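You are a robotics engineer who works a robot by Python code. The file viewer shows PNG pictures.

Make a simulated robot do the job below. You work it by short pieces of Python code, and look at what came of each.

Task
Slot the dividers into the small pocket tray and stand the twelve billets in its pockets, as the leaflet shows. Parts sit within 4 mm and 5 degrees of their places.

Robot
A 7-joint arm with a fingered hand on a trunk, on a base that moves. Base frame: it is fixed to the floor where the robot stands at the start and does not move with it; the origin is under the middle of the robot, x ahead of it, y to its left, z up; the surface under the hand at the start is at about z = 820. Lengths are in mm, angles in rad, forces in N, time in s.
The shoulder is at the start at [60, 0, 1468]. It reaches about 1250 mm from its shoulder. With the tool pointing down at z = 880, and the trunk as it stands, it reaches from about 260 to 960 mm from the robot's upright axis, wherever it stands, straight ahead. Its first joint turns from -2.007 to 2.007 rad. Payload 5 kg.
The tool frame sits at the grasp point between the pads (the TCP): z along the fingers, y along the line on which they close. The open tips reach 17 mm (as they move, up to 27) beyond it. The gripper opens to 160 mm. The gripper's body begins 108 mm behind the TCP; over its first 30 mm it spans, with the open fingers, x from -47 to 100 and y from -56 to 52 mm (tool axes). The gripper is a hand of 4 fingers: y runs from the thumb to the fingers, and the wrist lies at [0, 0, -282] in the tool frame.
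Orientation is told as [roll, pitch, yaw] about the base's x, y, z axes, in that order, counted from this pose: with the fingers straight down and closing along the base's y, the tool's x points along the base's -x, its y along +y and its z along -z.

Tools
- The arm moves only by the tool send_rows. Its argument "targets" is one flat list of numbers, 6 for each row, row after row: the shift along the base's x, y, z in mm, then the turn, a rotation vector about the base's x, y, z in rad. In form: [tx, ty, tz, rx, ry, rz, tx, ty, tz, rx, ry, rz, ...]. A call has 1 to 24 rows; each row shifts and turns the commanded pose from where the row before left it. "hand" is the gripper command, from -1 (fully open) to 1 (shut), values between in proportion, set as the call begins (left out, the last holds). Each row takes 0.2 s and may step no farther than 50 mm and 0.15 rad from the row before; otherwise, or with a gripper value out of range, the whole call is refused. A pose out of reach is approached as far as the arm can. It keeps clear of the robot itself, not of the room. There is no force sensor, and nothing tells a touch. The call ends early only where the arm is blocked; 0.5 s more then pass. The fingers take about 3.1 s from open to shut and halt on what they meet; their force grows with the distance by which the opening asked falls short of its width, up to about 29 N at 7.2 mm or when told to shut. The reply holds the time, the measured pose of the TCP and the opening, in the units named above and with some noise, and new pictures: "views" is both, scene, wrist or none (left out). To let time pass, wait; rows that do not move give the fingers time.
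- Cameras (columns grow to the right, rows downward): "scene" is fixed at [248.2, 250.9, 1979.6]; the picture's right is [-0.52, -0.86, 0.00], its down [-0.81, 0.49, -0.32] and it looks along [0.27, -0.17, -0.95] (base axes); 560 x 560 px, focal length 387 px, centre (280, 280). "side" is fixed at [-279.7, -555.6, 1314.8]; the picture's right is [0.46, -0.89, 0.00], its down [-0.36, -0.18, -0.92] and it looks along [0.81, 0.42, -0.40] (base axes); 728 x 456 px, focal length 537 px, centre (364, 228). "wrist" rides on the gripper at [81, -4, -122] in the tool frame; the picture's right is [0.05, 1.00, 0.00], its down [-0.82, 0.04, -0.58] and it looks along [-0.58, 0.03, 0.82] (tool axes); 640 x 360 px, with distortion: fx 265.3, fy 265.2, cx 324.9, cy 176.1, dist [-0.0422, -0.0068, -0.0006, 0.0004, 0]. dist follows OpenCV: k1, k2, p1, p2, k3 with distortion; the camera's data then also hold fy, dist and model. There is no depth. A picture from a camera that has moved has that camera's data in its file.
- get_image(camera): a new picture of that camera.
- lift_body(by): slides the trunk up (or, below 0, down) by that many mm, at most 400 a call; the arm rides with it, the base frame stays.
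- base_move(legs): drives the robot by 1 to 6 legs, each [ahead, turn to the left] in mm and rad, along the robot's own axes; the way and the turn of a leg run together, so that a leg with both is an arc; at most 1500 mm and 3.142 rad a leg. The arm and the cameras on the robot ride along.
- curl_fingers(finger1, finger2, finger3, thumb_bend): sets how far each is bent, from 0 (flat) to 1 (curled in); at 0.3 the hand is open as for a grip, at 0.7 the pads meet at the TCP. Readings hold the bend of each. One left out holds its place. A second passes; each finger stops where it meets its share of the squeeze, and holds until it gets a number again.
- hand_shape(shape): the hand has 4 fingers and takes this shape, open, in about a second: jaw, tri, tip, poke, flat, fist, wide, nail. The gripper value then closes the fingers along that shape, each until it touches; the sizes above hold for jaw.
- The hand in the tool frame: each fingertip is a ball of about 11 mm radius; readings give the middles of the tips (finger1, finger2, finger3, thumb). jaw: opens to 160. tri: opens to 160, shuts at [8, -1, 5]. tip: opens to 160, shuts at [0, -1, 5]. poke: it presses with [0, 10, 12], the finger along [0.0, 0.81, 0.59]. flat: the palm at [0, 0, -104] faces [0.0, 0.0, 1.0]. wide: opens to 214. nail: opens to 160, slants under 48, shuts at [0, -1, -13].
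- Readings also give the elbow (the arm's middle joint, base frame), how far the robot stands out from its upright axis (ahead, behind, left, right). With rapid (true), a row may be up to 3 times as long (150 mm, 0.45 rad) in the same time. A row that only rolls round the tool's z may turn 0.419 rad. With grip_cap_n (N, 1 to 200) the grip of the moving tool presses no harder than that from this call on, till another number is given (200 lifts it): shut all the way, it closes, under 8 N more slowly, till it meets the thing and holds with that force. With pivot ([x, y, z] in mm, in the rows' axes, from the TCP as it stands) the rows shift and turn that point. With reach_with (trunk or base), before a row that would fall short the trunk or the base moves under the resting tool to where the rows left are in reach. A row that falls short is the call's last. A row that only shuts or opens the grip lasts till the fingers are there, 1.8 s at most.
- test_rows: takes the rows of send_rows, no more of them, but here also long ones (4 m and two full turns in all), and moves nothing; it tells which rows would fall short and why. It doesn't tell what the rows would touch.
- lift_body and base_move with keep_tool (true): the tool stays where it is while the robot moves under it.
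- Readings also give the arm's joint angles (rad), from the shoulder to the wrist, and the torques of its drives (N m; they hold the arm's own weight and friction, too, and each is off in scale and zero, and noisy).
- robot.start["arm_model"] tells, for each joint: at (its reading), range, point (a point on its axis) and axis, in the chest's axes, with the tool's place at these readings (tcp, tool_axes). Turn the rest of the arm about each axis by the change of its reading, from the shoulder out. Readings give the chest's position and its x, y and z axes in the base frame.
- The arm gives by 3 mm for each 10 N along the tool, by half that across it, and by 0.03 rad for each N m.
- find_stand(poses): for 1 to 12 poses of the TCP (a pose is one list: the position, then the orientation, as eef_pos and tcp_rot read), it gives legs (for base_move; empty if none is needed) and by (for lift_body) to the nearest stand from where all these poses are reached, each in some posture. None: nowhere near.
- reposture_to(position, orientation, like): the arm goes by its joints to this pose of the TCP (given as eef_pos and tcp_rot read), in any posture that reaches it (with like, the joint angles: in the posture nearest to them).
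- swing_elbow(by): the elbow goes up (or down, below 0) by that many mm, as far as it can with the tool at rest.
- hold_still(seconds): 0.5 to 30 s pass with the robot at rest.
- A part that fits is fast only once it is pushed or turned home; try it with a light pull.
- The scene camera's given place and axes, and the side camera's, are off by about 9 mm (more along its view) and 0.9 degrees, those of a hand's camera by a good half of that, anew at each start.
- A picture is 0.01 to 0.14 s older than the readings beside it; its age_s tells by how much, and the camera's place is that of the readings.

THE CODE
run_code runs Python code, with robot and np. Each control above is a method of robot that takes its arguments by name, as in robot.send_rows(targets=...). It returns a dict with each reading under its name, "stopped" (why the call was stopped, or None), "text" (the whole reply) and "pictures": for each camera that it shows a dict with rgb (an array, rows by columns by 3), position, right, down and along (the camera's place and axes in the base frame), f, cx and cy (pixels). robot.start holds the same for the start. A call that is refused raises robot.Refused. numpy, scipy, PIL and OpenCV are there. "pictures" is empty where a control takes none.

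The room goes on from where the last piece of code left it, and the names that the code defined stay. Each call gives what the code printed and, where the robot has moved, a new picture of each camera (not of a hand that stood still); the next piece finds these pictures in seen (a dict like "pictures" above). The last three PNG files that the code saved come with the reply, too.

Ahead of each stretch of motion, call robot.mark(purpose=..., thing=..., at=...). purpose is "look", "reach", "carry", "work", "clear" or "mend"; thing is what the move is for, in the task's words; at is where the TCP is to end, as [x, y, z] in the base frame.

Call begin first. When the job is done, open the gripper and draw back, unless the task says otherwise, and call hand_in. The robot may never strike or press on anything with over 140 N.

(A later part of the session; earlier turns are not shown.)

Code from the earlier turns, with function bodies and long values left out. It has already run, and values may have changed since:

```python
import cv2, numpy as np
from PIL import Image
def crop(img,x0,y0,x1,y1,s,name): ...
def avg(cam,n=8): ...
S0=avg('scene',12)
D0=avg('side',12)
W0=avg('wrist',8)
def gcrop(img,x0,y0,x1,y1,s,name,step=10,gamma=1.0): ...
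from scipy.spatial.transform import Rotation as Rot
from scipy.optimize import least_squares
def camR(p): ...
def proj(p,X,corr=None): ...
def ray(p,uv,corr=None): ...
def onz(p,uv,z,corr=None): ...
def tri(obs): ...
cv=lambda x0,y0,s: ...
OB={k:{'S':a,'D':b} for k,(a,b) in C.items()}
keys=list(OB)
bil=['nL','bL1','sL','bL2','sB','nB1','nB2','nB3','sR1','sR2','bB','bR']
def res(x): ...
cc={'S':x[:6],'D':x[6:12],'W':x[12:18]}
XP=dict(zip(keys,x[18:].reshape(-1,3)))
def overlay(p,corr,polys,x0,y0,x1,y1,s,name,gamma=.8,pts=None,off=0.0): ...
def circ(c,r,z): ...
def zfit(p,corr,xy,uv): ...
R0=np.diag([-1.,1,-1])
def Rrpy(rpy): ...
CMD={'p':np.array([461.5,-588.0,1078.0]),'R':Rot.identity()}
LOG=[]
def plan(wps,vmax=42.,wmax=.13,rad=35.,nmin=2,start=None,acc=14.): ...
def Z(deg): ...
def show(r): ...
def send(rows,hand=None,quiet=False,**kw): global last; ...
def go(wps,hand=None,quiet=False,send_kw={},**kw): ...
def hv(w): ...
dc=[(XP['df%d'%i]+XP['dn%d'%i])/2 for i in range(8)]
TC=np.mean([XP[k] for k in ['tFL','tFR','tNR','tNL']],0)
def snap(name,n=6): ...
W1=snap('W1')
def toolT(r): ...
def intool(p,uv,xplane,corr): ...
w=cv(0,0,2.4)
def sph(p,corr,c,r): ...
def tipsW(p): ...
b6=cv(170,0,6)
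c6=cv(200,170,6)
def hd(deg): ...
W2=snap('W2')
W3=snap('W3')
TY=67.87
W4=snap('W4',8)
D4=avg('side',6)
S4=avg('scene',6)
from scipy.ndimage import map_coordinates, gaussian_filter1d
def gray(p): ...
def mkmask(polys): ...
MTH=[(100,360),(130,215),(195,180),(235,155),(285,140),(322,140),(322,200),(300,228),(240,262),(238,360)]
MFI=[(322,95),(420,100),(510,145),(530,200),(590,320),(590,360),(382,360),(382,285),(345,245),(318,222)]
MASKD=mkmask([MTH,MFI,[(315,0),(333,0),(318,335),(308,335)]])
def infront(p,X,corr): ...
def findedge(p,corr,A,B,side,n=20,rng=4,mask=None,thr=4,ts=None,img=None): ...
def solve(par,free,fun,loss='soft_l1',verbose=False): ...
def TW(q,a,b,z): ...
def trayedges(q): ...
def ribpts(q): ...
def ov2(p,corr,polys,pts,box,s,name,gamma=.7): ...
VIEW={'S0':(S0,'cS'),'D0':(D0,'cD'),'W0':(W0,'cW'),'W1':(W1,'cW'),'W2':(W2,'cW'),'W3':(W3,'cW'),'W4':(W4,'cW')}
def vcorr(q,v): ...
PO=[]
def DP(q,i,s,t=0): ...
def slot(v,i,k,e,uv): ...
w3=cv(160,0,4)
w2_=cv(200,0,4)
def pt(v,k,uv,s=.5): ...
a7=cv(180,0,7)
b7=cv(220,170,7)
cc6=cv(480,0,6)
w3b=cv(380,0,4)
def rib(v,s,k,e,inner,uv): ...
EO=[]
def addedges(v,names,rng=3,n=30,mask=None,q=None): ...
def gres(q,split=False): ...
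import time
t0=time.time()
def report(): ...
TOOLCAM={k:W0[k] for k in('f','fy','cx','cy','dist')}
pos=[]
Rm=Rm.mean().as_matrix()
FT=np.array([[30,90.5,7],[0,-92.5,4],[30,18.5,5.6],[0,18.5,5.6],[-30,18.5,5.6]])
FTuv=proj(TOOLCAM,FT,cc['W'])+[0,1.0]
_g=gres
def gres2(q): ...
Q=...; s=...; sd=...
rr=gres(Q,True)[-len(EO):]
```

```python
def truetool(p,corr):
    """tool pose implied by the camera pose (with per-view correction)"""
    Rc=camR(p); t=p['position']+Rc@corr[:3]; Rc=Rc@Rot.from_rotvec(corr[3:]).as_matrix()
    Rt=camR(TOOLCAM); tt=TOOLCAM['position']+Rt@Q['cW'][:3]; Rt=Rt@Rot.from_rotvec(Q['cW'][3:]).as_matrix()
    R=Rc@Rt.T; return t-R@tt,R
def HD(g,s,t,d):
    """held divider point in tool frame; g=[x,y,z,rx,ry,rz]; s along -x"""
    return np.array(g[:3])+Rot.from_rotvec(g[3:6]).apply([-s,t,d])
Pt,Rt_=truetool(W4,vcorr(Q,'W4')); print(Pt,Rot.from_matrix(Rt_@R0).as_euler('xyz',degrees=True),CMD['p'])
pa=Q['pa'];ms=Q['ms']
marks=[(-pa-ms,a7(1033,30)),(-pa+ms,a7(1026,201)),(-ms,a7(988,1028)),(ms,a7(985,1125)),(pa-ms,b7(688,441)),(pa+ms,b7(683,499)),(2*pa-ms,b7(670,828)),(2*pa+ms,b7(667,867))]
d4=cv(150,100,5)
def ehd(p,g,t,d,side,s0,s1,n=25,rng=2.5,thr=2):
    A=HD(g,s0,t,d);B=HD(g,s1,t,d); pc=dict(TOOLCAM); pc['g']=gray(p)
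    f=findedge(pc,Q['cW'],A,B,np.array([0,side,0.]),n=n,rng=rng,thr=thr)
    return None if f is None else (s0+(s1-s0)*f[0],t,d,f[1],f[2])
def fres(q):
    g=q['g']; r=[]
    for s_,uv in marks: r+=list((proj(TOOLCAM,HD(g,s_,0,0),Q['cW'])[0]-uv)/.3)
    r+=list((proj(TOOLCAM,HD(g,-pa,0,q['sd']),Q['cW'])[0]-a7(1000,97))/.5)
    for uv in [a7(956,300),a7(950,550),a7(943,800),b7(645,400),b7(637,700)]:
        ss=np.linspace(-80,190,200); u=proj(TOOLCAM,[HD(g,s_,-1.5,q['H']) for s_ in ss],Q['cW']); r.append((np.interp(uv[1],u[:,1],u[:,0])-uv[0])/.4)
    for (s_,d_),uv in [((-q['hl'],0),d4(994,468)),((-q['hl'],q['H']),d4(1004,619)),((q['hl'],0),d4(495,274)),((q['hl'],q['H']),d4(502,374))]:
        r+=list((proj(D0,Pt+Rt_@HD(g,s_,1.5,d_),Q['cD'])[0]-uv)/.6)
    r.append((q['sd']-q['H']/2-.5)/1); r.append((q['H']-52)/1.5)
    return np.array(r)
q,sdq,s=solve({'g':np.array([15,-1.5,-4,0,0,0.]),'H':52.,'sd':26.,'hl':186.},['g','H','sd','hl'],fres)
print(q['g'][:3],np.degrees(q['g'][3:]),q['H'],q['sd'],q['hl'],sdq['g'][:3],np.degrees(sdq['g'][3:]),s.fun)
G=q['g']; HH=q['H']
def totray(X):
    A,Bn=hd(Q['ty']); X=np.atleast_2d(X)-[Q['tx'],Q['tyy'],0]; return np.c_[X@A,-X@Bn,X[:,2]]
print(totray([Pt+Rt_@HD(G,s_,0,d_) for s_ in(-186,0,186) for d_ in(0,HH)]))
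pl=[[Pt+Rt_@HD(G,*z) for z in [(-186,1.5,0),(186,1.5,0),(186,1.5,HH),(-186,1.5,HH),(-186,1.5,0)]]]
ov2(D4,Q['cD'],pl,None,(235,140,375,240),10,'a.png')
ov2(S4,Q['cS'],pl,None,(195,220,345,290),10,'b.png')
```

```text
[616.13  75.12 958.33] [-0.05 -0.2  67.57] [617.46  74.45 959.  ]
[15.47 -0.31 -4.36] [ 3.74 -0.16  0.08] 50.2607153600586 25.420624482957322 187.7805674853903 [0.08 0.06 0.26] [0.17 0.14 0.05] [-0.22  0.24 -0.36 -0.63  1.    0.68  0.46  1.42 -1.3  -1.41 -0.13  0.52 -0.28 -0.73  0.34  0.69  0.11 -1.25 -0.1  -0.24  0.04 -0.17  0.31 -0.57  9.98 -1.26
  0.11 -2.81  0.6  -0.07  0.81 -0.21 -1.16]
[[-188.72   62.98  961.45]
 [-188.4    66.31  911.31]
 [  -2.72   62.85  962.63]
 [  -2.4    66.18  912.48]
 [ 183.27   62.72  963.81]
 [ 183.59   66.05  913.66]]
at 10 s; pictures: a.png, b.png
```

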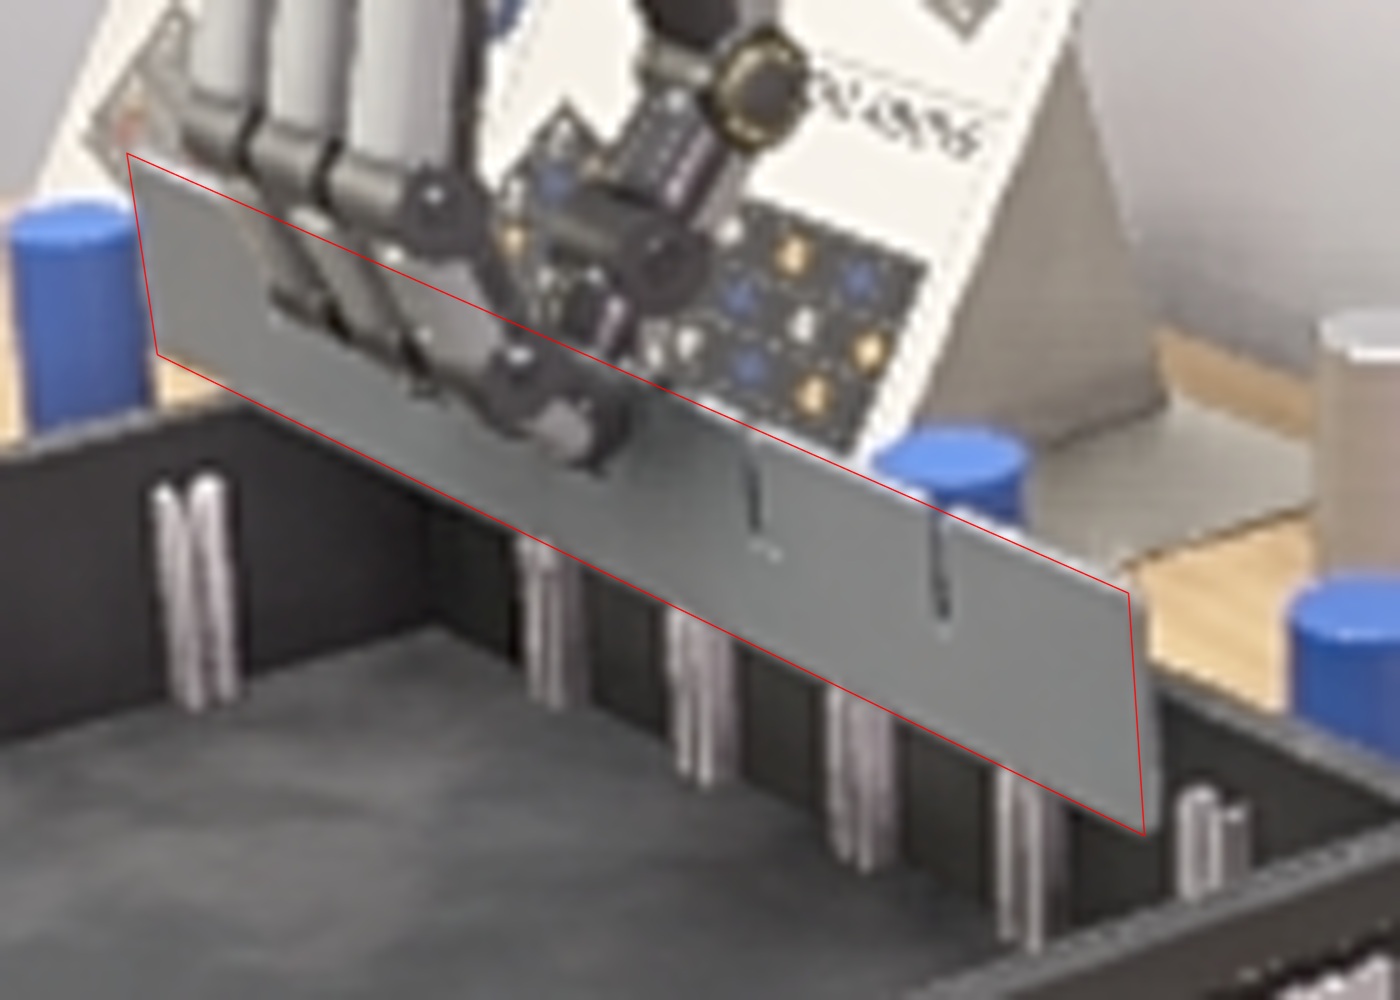

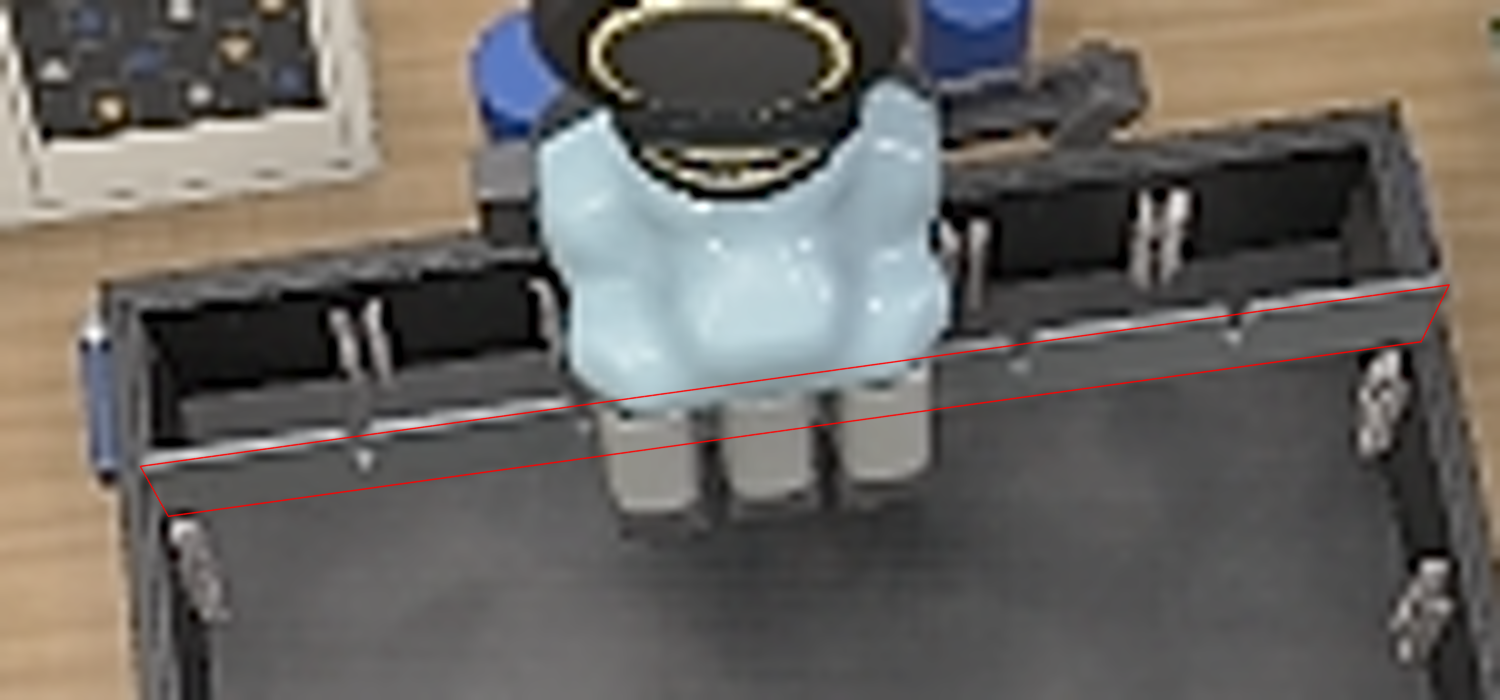

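```python
Q['pa']=Q['L']/3; Q['pb']=Q['Wd']/2; Q['ribm']=5.8
def ribedges(p,corr,q):
    out=[]
    G_=[((k*q['pa'],s*q['Wd']),(1,0),(0,-s)) for s in(1,-1) for k in range(-2,3)]+[((s*q['L'],k*q['pb']),(0,1),(-s,0)) for s in(1,-1) for k in(-1,0,1)]
    cam=totray(p['position'])[0]
    for c,e,n in G_:
        c=np.array(c);e=np.array(e);n=np.array(n); mid=c+n*q['ribd']/2
        cs=[c+e*q['ribm']*i+n*q['ribd']*j for i in(-1,1) for j in(0,1)]
        v=mid-cam[:2]; an=[np.arctan2(v[0]*(z-cam[:2])[1]-v[1]*(z-cam[:2])[0],v@(z-cam[:2])) for z in cs]
        for j in(np.argmin(an),np.argmax(an)):
            A=TW(q,*cs[j],q['zf']+18);B=TW(q,*cs[j],q['zrib']-8); M=TW(q,*mid,q['zf']+18)
            out.append((A,B,(M-A)*.2))
    return out
SP=np.array([.8,.8,.8,.002,.002,.002])
def fitview(p,mask,names=('inF','flF','outF','inN','flN','inL','flL','outL','inR','flR'),extra=[],verbose=True,rngs=(4,2,1.5)):
    d=np.zeros(6)
    for rng in rngs:
        cr=Q['cW']+d; E=trayedges(Q); obs=[]
        for A,B,sd_,n in [(*E[k],50) for k in names]+[(*e,5) for e in ribedges(p,cr,Q)]+extra:
            f=findedge(p,cr,A,B,sd_,n=n,rng=rng,mask=mask,thr=5)
            if f: obs.append((A+np.outer(f[0],B-A),f[1],f[2]))
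        X,U,N=[np.concatenate(z) for z in zip(*obs)]
        fn=lambda x:np.r_[((proj(p,X,Q['cW']+x)-U)*N).sum(1)/.5,x/(SP*1.5)]
        s=least_squares(fn,d,loss='cauchy',f_scale=1.5,x_scale=SP); d=s.x
    e=s.fun[:-6]*.5
    if verbose: print('view fit n',len(X),'med|e|',np.median(abs(e)).round(2),'d',d[:3],np.degrees(d[3:]))
    p['corr']=Q['cW']+d; p['U']=U[abs(e)<.8]
    return p['corr']
def fitlong(p,g0,verbose=True):
    g=np.array(g0,float); pc=dict(TOOLCAM); im=gray(p); pa=Q['pa']
    for rng in(3,2,1.5):
        obs=[]
        def scan(X,dirv,pol,along,rng,w=.3,thr=3,hw=1):
            u=proj(pc,[X,X+dirv,X+along],Q['cW']); tg=u[2]-u[0]; tg/=np.linalg.norm(tg); nr=np.array([-tg[1],tg[0]]); nr*=np.sign((u[1]-u[0])@nr)
            if not(3<u[0,1]<357): return
            ss=np.arange(-rng-1.5,rng+1.51,.25); qq=u[0]+ss[:,None,None]*nr+np.arange(-hw,hw+.1,.5)[None,:,None]*tg-.5
            d=gaussian_filter1d(map_coordinates(im,[qq[...,1],qq[...,0]],order=1,mode='nearest').mean(1),2.,order=1)*4
            d=d*pol if pol else abs(d); j=6+np.argmax(d[6:-6])
            if d[j]<thr or j in(6,len(d)-7): return
            den=d[j-1]-2*d[j]+d[j+1]; return u[0]+(ss[j]+(.125*(d[j-1]-d[j+1])/den if den<0 else 0))*nr,nr
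        ex=np.array([-1.,0,0]);ey=np.array([0,1.,0])
        def add(s_,t,d_,dirv,pol,along,w,**k):
            f=scan(HD(g,s_,t,d_),dirv,pol,along,rng,**k)
            if f: obs.append(((s_,t,d_),*f,w))
        for k in(-1,0,1,2):
            for e in(-1,1): add(k*pa+e*Q['ms'],0,0,ex,(e if k!=0 else (-1 if e<0 else 0)),ey,.3)
        for s_ in list(np.arange(-56,-28,3))+list(np.arange(70,119,6))+list(np.arange(133,180,8)):
            for e in(-1,1): add(s_,1.5*e,0,ey,-e,ex,.5,hw=2)
        for s_ in list(np.arange(-45,-5,5))+list(np.arange(115,180,8)): add(s_,-1.5,HH,ey,0,ex,.6,hw=3,thr=2)
        S_=[o[0] for o in obs];U=np.array([o[1] for o in obs]);N=np.array([o[2] for o in obs]);Wt=np.array([o[3] for o in obs])
        fn=lambda x:np.r_[((proj(pc,[HD(x,*z) for z in S_],Q['cW'])-U)*N).sum(1)/Wt,(x-g0)/[3,2,2,.03,.006,.02]]
        s=least_squares(fn,g,loss='cauchy',f_scale=1.5,x_scale=[1,1,1,.01,.01,.01]); g=s.x
    if verbose: print('held n',len(obs),'g',g[:3],np.degrees(g[3:]),'marks',(s.fun[:8]*Wt[:8]).round(1))
    p['UG']=U
    return g
def dots(p,U,box,s,name,gamma=.6):
    x0,y0,x1,y1=box; c=overlay(p,None,[],*box,s,None,gamma=gamma)
    for u in (np.array(U)-[x0,y0])*s-.5: cv2.circle(c,tuple(np.round(u*16).astype(int)),24,(255,0,0),-1,cv2.LINE_AA,4)
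    Image.fromarray(c).save(name)
def where(p,g,hl=186):
    Pt,Rt=truetool(p,p['corr']); print('tool',Pt,'cmd',p['cmd']['p'],Rot.from_matrix(Rt@R0).as_euler('xyz',degrees=True))
    T=totray([Pt+Rt@HD(g,s_,0,d_) for d_ in(0,HH) for s_ in(-hl,0,hl)]); print('top',T[0],T[1],T[2],'\nbot',T[3],T[4],T[5]); return Pt,Rt
fitview(W4,MASKD); G2=fitlong(W4,G); where(W4,G2)
dots(W4,np.r_[W4['U'],W4['UG']],(160,0,640,340),3.2,'a.png')
```

```text
view fit n 158 med|e| 0.13 d [ 1.01 -0.58  1.17] [ 0.06 -0.11 -0.03]
held n 71 g [15.4  -0.21 -4.31] [ 3.91 -0.19  0.02] marks [ 0.3 -0.3 -0.   0.  -0.2  0.2  0.1 -0. ]
tool [615.83  75.24 958.48] cmd [617.46  74.45 959.  ] [-0.14 -0.16 67.57]
top [-188.64   62.76  961.62] [ -2.65  62.42 962.75] [183.35  62.07 963.87] 
bot [-188.33   66.31  911.48] [ -2.33  65.97 912.61] [183.66  65.62 913.74]
at 10 s; pictures: a.png
```

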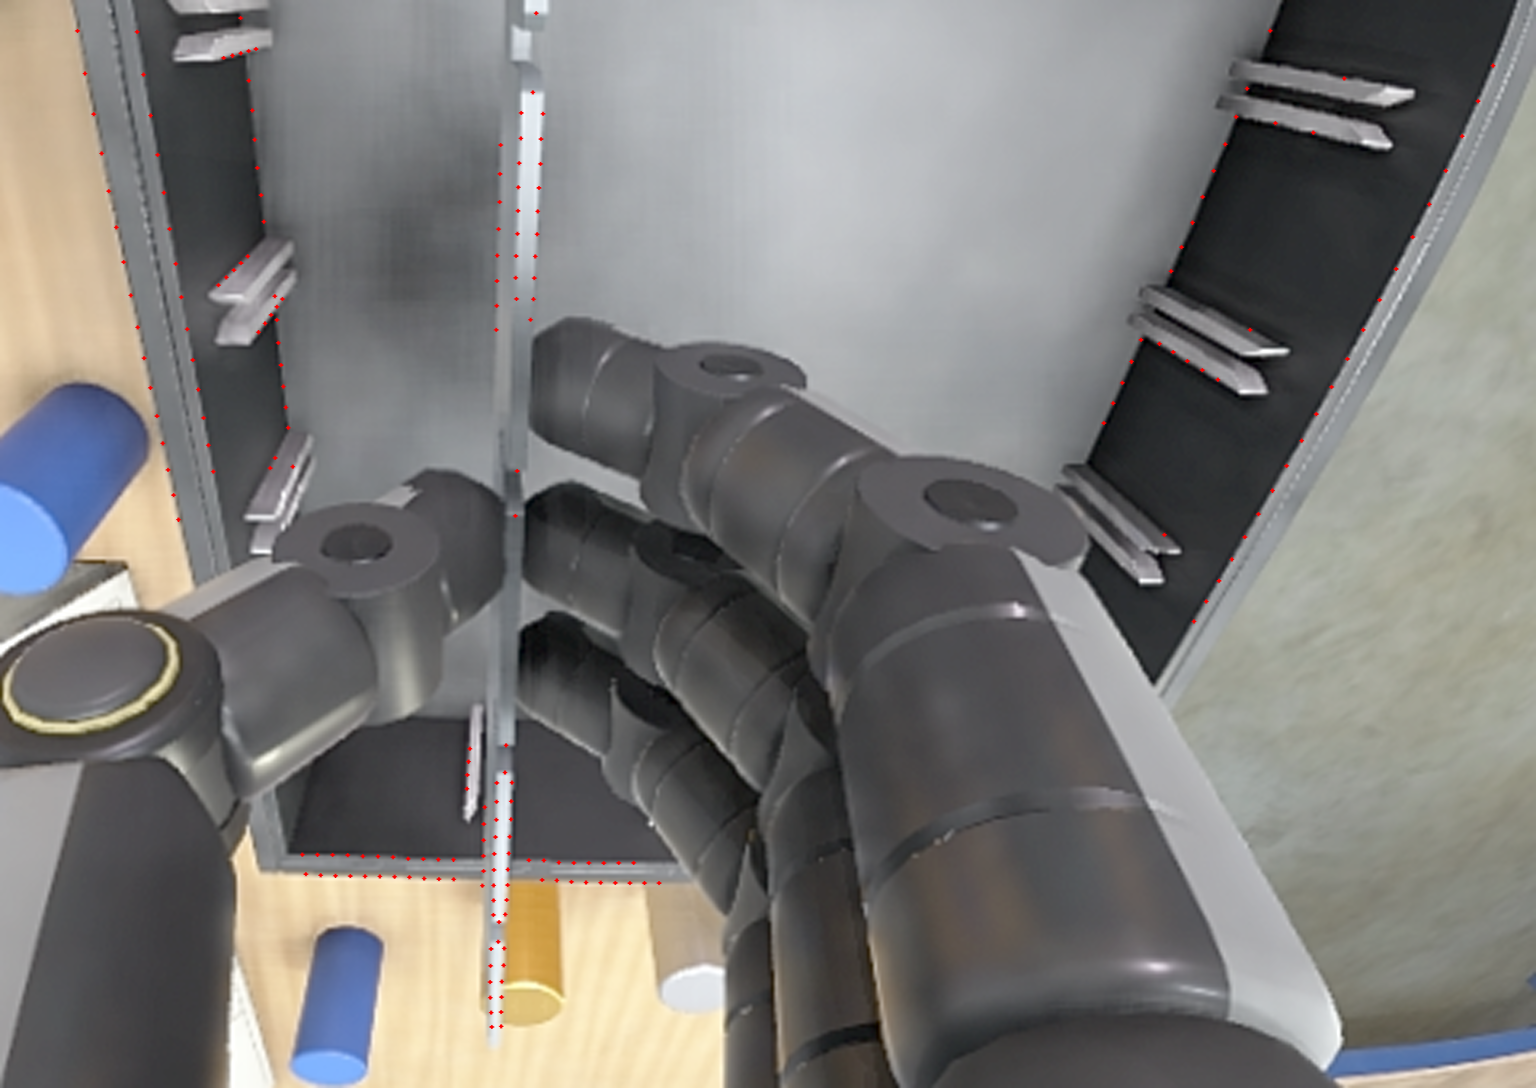

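```python
def aim(p,g,a,b,zbot,yaw):
    """commanded pose that puts the held divider's centre at tray (a,b), its bottom at zbot, upright"""
    Pt,Rt=truetool(p,p['corr'])
    Rd=Z(yaw).as_matrix()@R0; Rn=Rd@Rot.from_rotvec(g[3:]).as_matrix().T
    Pn=TW(Q,a,b,zbot+HH)-Rn@g[:3]
    return p['cmd']['p']+Pn-Pt, Rot.from_matrix(Rn@Rt.T)*p['cmd']['R']
for m in(5.0,5.4,5.8,6.2):
    Q['ribm']=m; fitview(W4,MASKD); print(m,len(W4['U']))
Q['ribm']=5.5; fitview(W4,MASKD)
tp,tR=aim(W4,G2,0,Q['pb'],899.5,Q['ty']); print(tp,tR.as_euler('xyz',degrees=True))
r=go([(tp,tR)],acc=8)
W5=snap('W5',8); fitview(W5,MASKD); G5=fitlong(W5,G2); where(W5,G5)
dots(W5,np.r_[W5['U'],W5['UG']],(160,0,640,340),3.2,'a.png')
```

```text
view fit n 146 med|e| 0.14 d [ 1.32 -1.79  0.29] [-0.07 -0.14 -0.1 ]
5.0 144
view fit n 153 med|e| 0.15 d [ 1.22 -1.16  0.66] [ 0.01 -0.1  -0.14]
5.4 147
view fit n 158 med|e| 0.13 d [ 1.01 -0.58  1.17] [ 0.06 -0.11 -0.03]
5.8 150
view fit n 161 med|e| 0.11 d [ 0.7  -0.53  1.35] [ 0.06 -0.06 -0.  ]
6.2 160
view fit n 153 med|e| 0.15 d [ 1.17 -1.06  0.74] [ 0.02 -0.09 -0.14]
[624.69  74.88 945.81] [ 4.1   0.38 67.69]
t 11.4 pos [623.5, 75.4, 945.4] cmd [624.69  74.88 945.81] rpy [4.47, 0.23, 67.84] cmd [4.1, 0.38, 67.69] w 0.1 stop None
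view fit n 157 med|e| 0.17 d [ 1.21 -0.16 -1.16] [-0.08 -0.15 -0.13]
held n 72 g [15.41 -0.21 -4.29] [ 4.05 -0.2   0.01] marks [ 0.3 -0.3 -0.   0.  -0.2  0.2  0.1 -0. ]
tool [622.19  74.47 945.67] cmd [624.69  74.88 945.81] [ 4.2   0.15 67.91]
top [-186.89   70.45  949.81] [ -0.9   69.   949.98] [185.09  67.56 950.15] 
bot [-186.85   70.32  899.54] [ -0.85  68.88 899.72] [185.14  67.44 899.89]
at 11 s; pictures: scene, wrist, side, a.png
```

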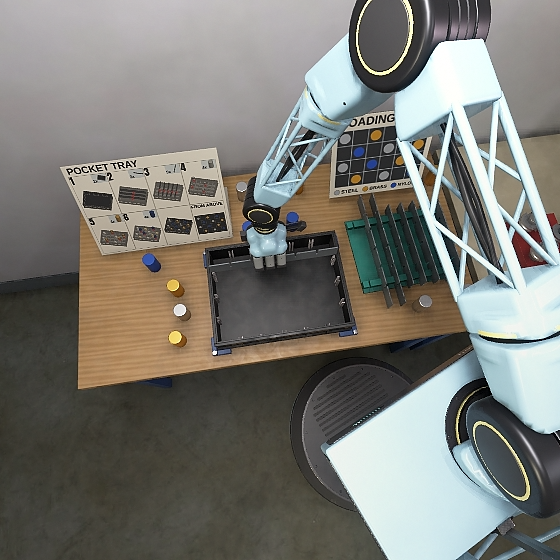

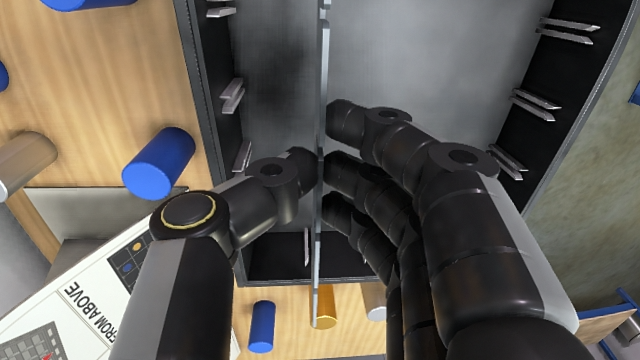

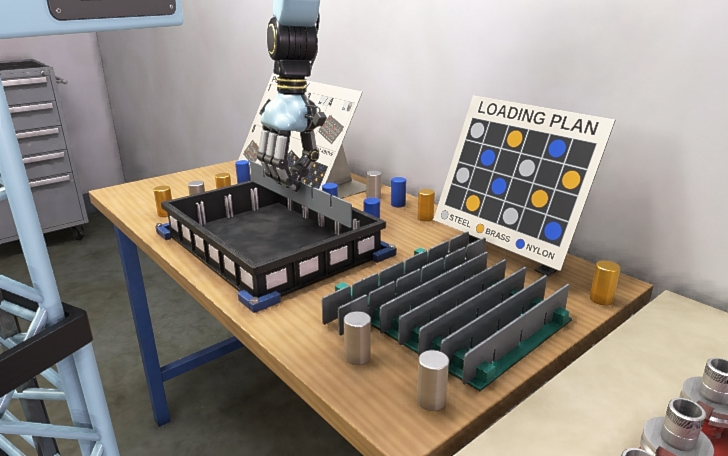

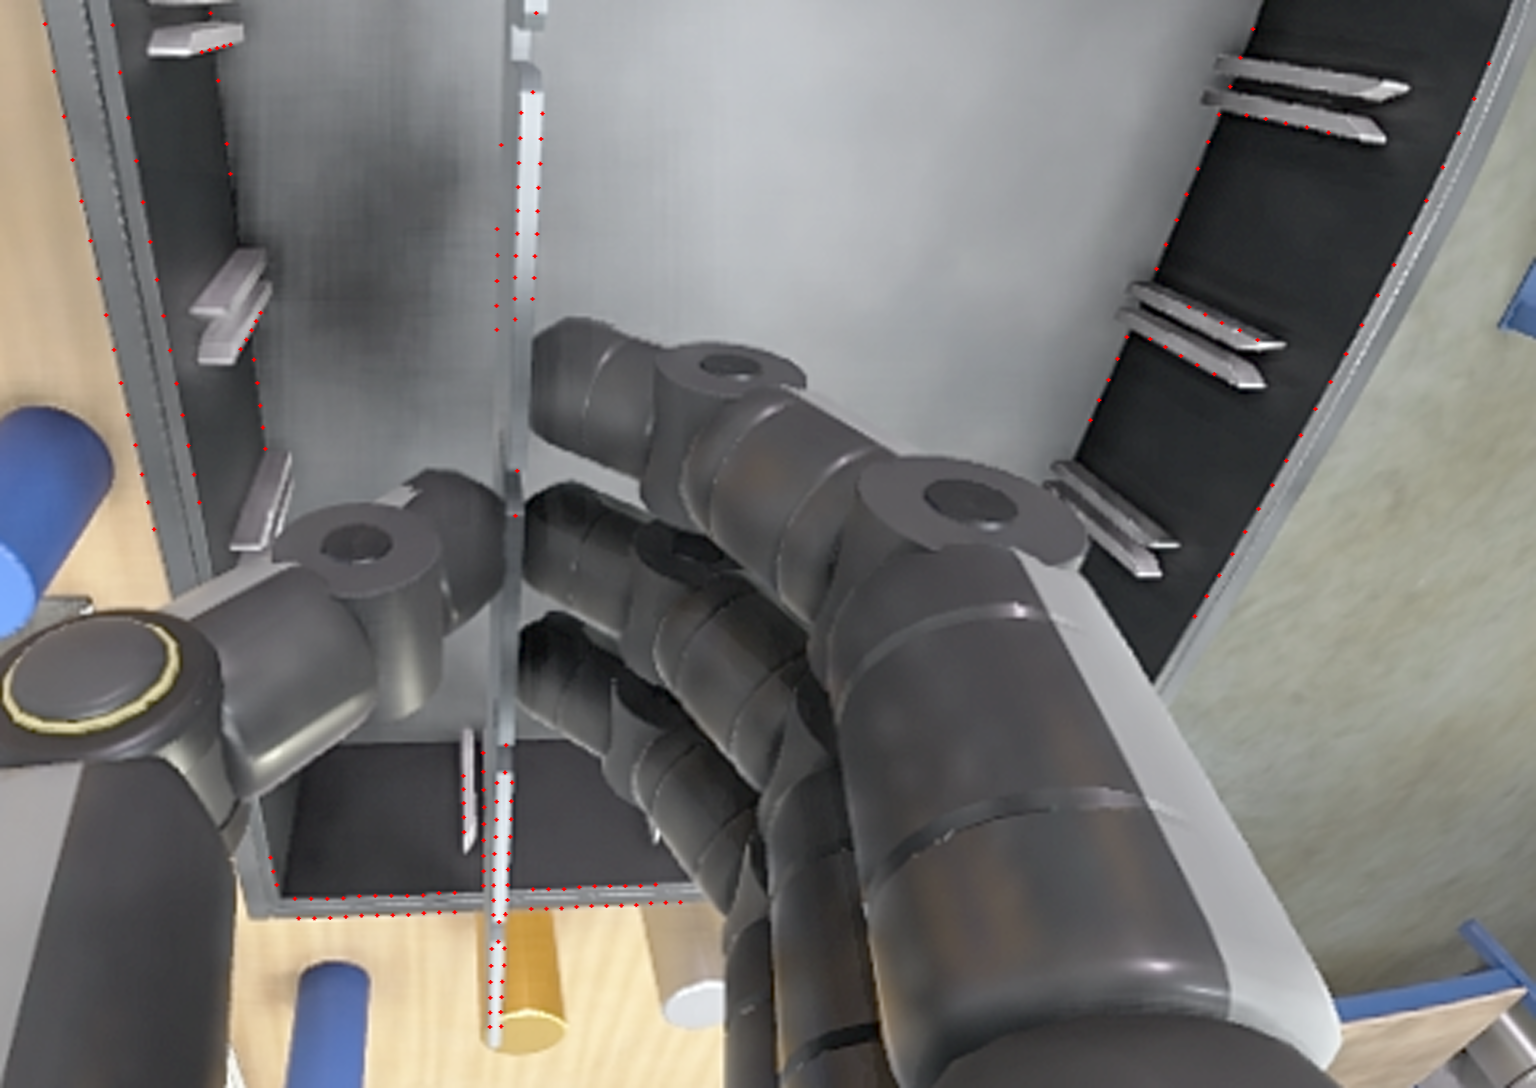

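```python
for m in(6.2,6.5,6.8):
    Q['ribm']=m; fitview(W5,MASKD); print(m,len(W5['U']))
Q['ribm']=6.4; fitview(W5,MASKD); where(W5,G5)
tp,tR=aim(W5,G5,0,Q['pb'],897,Q['ty']); tp2=tp+[0,0,-33]; print(tp,tR.as_euler('xyz',degrees=True))
r=go([(tp,tR,1),(tp2,tR)],acc=3,vmax=7)
W6=snap('W6',8); fitview(W6,MASKD); G6=fitlong(W6,G5); where(W6,G6)
dots(W6,np.r_[W6['U'],W6['UG']],(160,0,640,340),3.2,'a.png')
D6=avg('side',4); gcrop(D6['rgb'],220,130,400,270,7,'b.png',gamma=.7)
```

```text
view fit n 160 med|e| 0.13 d [ 0.77  0.36 -0.53] [-0.05 -0.12 -0.01]
6.2 157
view fit n 164 med|e| 0.16 d [ 0.55  0.36 -0.42] [-0.05 -0.07 -0.01]
6.5 162
view fit n 163 med|e| 0.16 d [ 0.38  0.47 -0.24] [-0.05 -0.04  0.  ]
6.8 150
view fit n 162 med|e| 0.15 d [ 0.6   0.35 -0.45] [-0.05 -0.08 -0.01]
tool [622.83  75.07 945.31] cmd [624.69  74.88 945.81] [ 4.32  0.19 67.85]
top [-186.1    70.59  949.57] [ -0.11  69.36 949.62] [185.89  68.12 949.68] 
bot [-186.09   70.35  899.31] [ -0.09  69.12 899.36] [185.9   67.89 899.42]
[624.54  75.06 943.44] [ 3.83  0.39 67.31]
t 13.0 pos [624.6, 75.2, 907.6] cmd [624.54  75.06 910.44] rpy [3.9, 0.29, 67.32] cmd [3.83, 0.39, 67.31] w 0.1 stop None
view fit n 165 med|e| 0.14 d [ 1.65 -1.7  -0.9 ] [ 0.04  0.04 -0.06]
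held n 72 g [15.39 -0.3  -3.98] [ 4.04 -0.22 -0.1 ] marks [ 0.3 -0.4  0.1 -0.3  0.2 -0.  -0.1  0.1]
tool [623.38  75.27 908.81] cmd [624.54  75.06 910.44] [ 3.84  0.29 67.36]
top [-185.69   69.7   913.06] [  0.31  69.69 912.84] [186.31  69.68 912.62] 
bot [-185.75   69.89  862.8 ] [  0.25  69.88 862.58] [186.25  69.87 862.36]
at 13 s; pictures: scene, wrist, side, a.png, b.png
```

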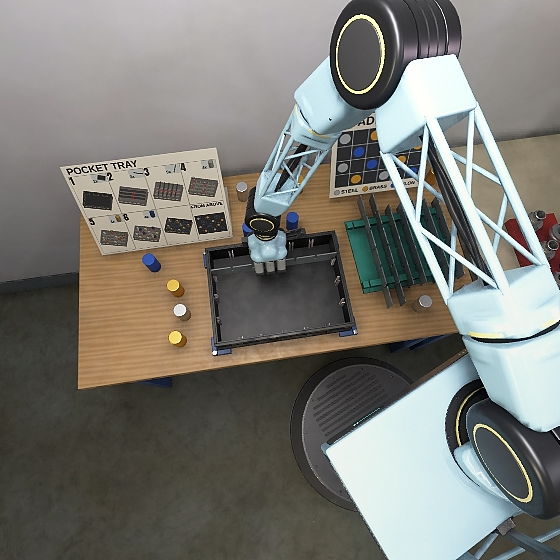

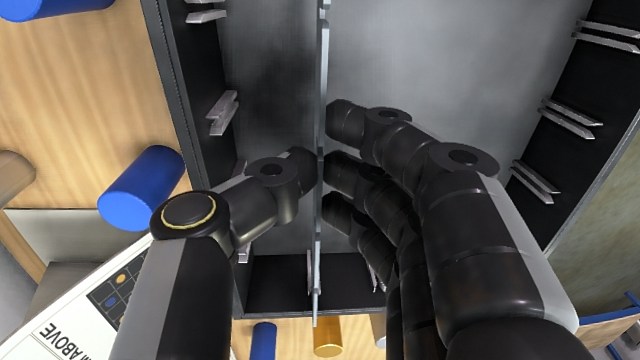

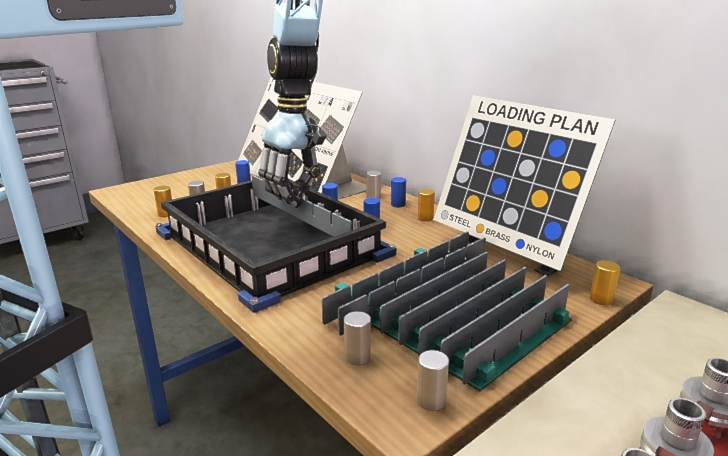

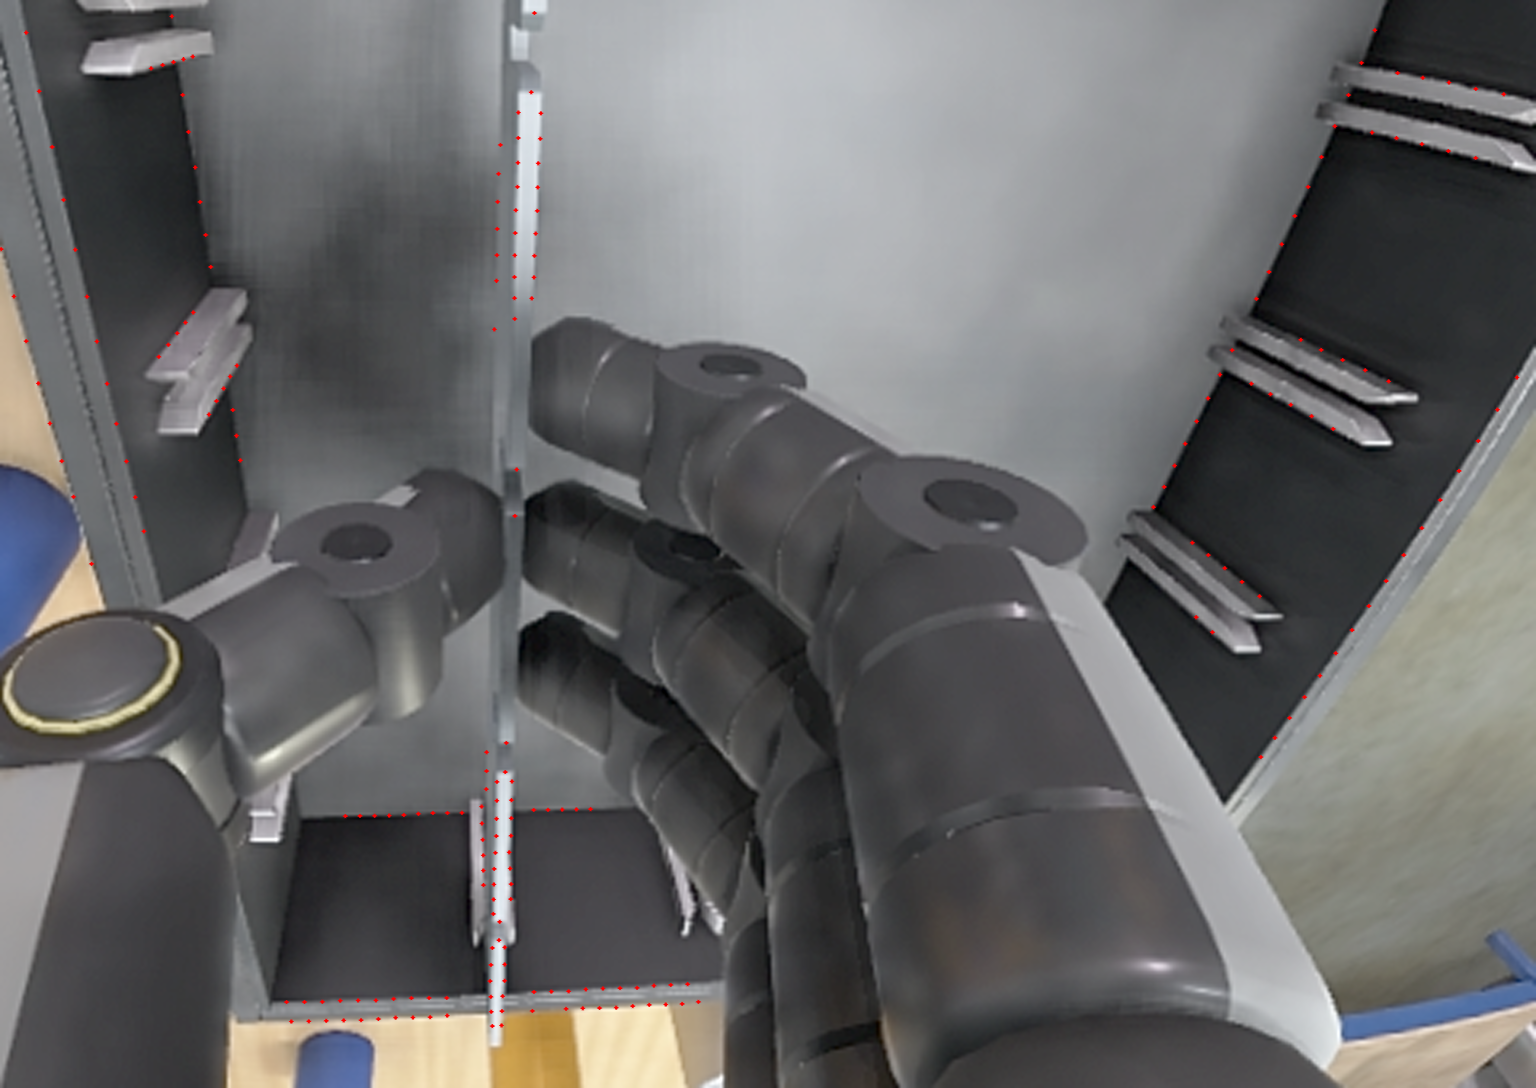

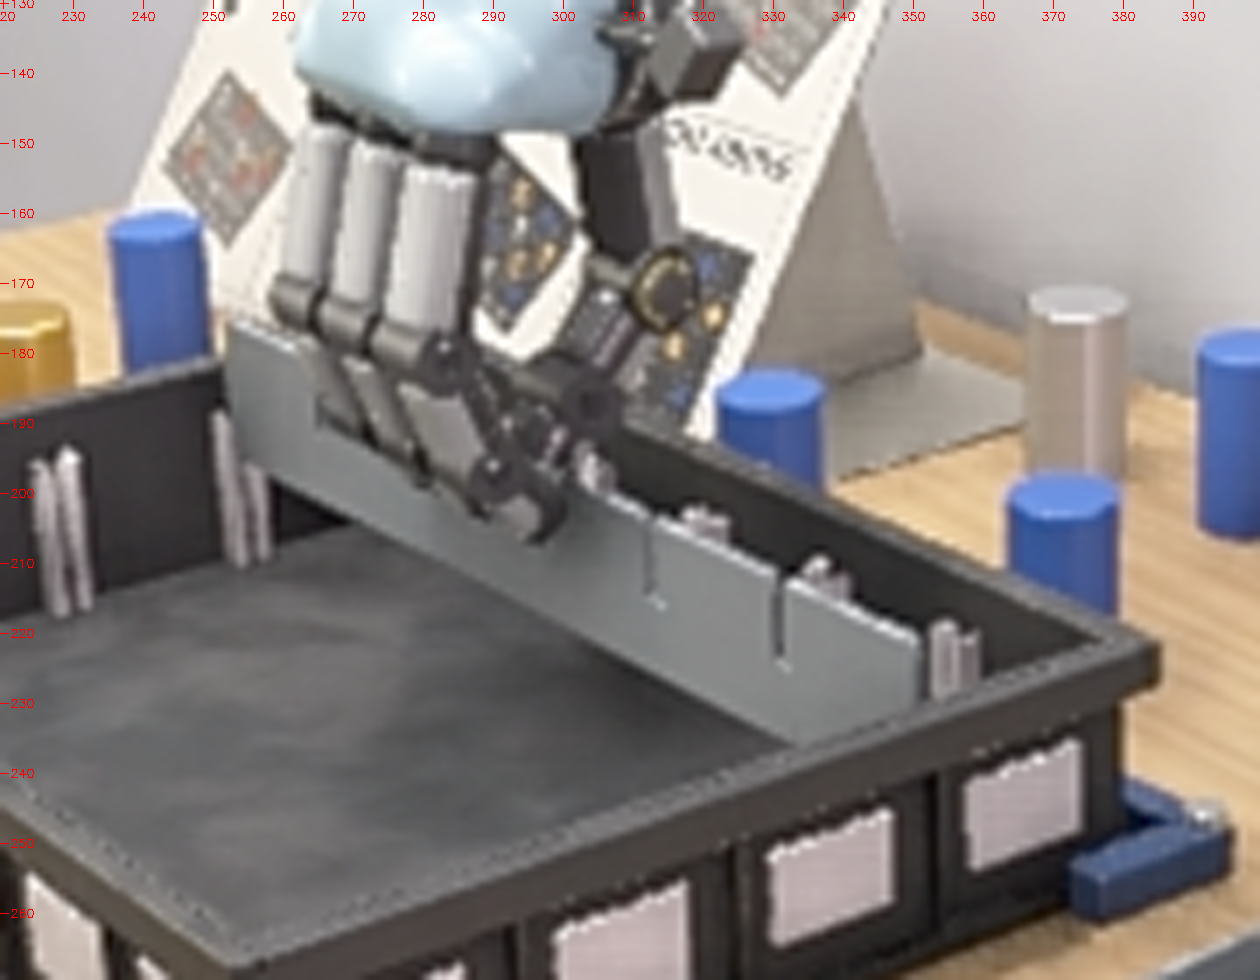

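```python
A_,B_=hd(Q['ty']); B_=-B_
tp=CMD['p']+[0,0,-40.5]-0.4*B_
r=go([(tp,CMD['R'])],acc=4,vmax=9)
print(r['joint torques'],LOG[-2][1]['joint torques'])
W7=snap('W7',8); fitview(W7,MASKD); G7=fitlong(W7,G6); where(W7,G7)
dots(W7,np.r_[W7['U'],W7['UG']],(130,0,640,360),3,'a.png')
D7=avg('side',4); gcrop(D7['rgb'],220,130,400,270,7,'b.png',gamma=.7)
```

```text
t 14.9 pos [622.8, 75.3, 872.1] cmd [624.17  75.21 869.94] rpy [3.78, 0.17, 67.32] cmd [3.83, 0.39, 67.31] w 0.1 stop None
[-4.13, -32.86, 0.18, -4.51, 0.23, 0.79, 0.36] [-4.45, -35.46, 0.54, -4.13, 0.46, 0.78, 0.39]
view fit n 145 med|e| 0.18 d [ 0.96 -0.81  0.74] [ 0.07 -0.02 -0.03]
held n 75 g [15.4  -0.13 -4.21] [ 4.41 -0.18 -0.12] marks [ 0.3 -0.4  0.1 -0.1 -0.1  0.1 -0.   0. ]
tool [622.89  75.47 870.39] cmd [624.17  75.21 869.94] [ 3.8   0.24 67.34]
top [-185.7    69.02  874.84] [  0.3   69.01 874.65] [186.3   68.99 874.45] 
bot [-185.75   69.56  824.58] [  0.25  69.54 824.39] [186.25  69.53 824.2 ]
at 15 s; pictures: scene, wrist, side, a.png, b.png
```

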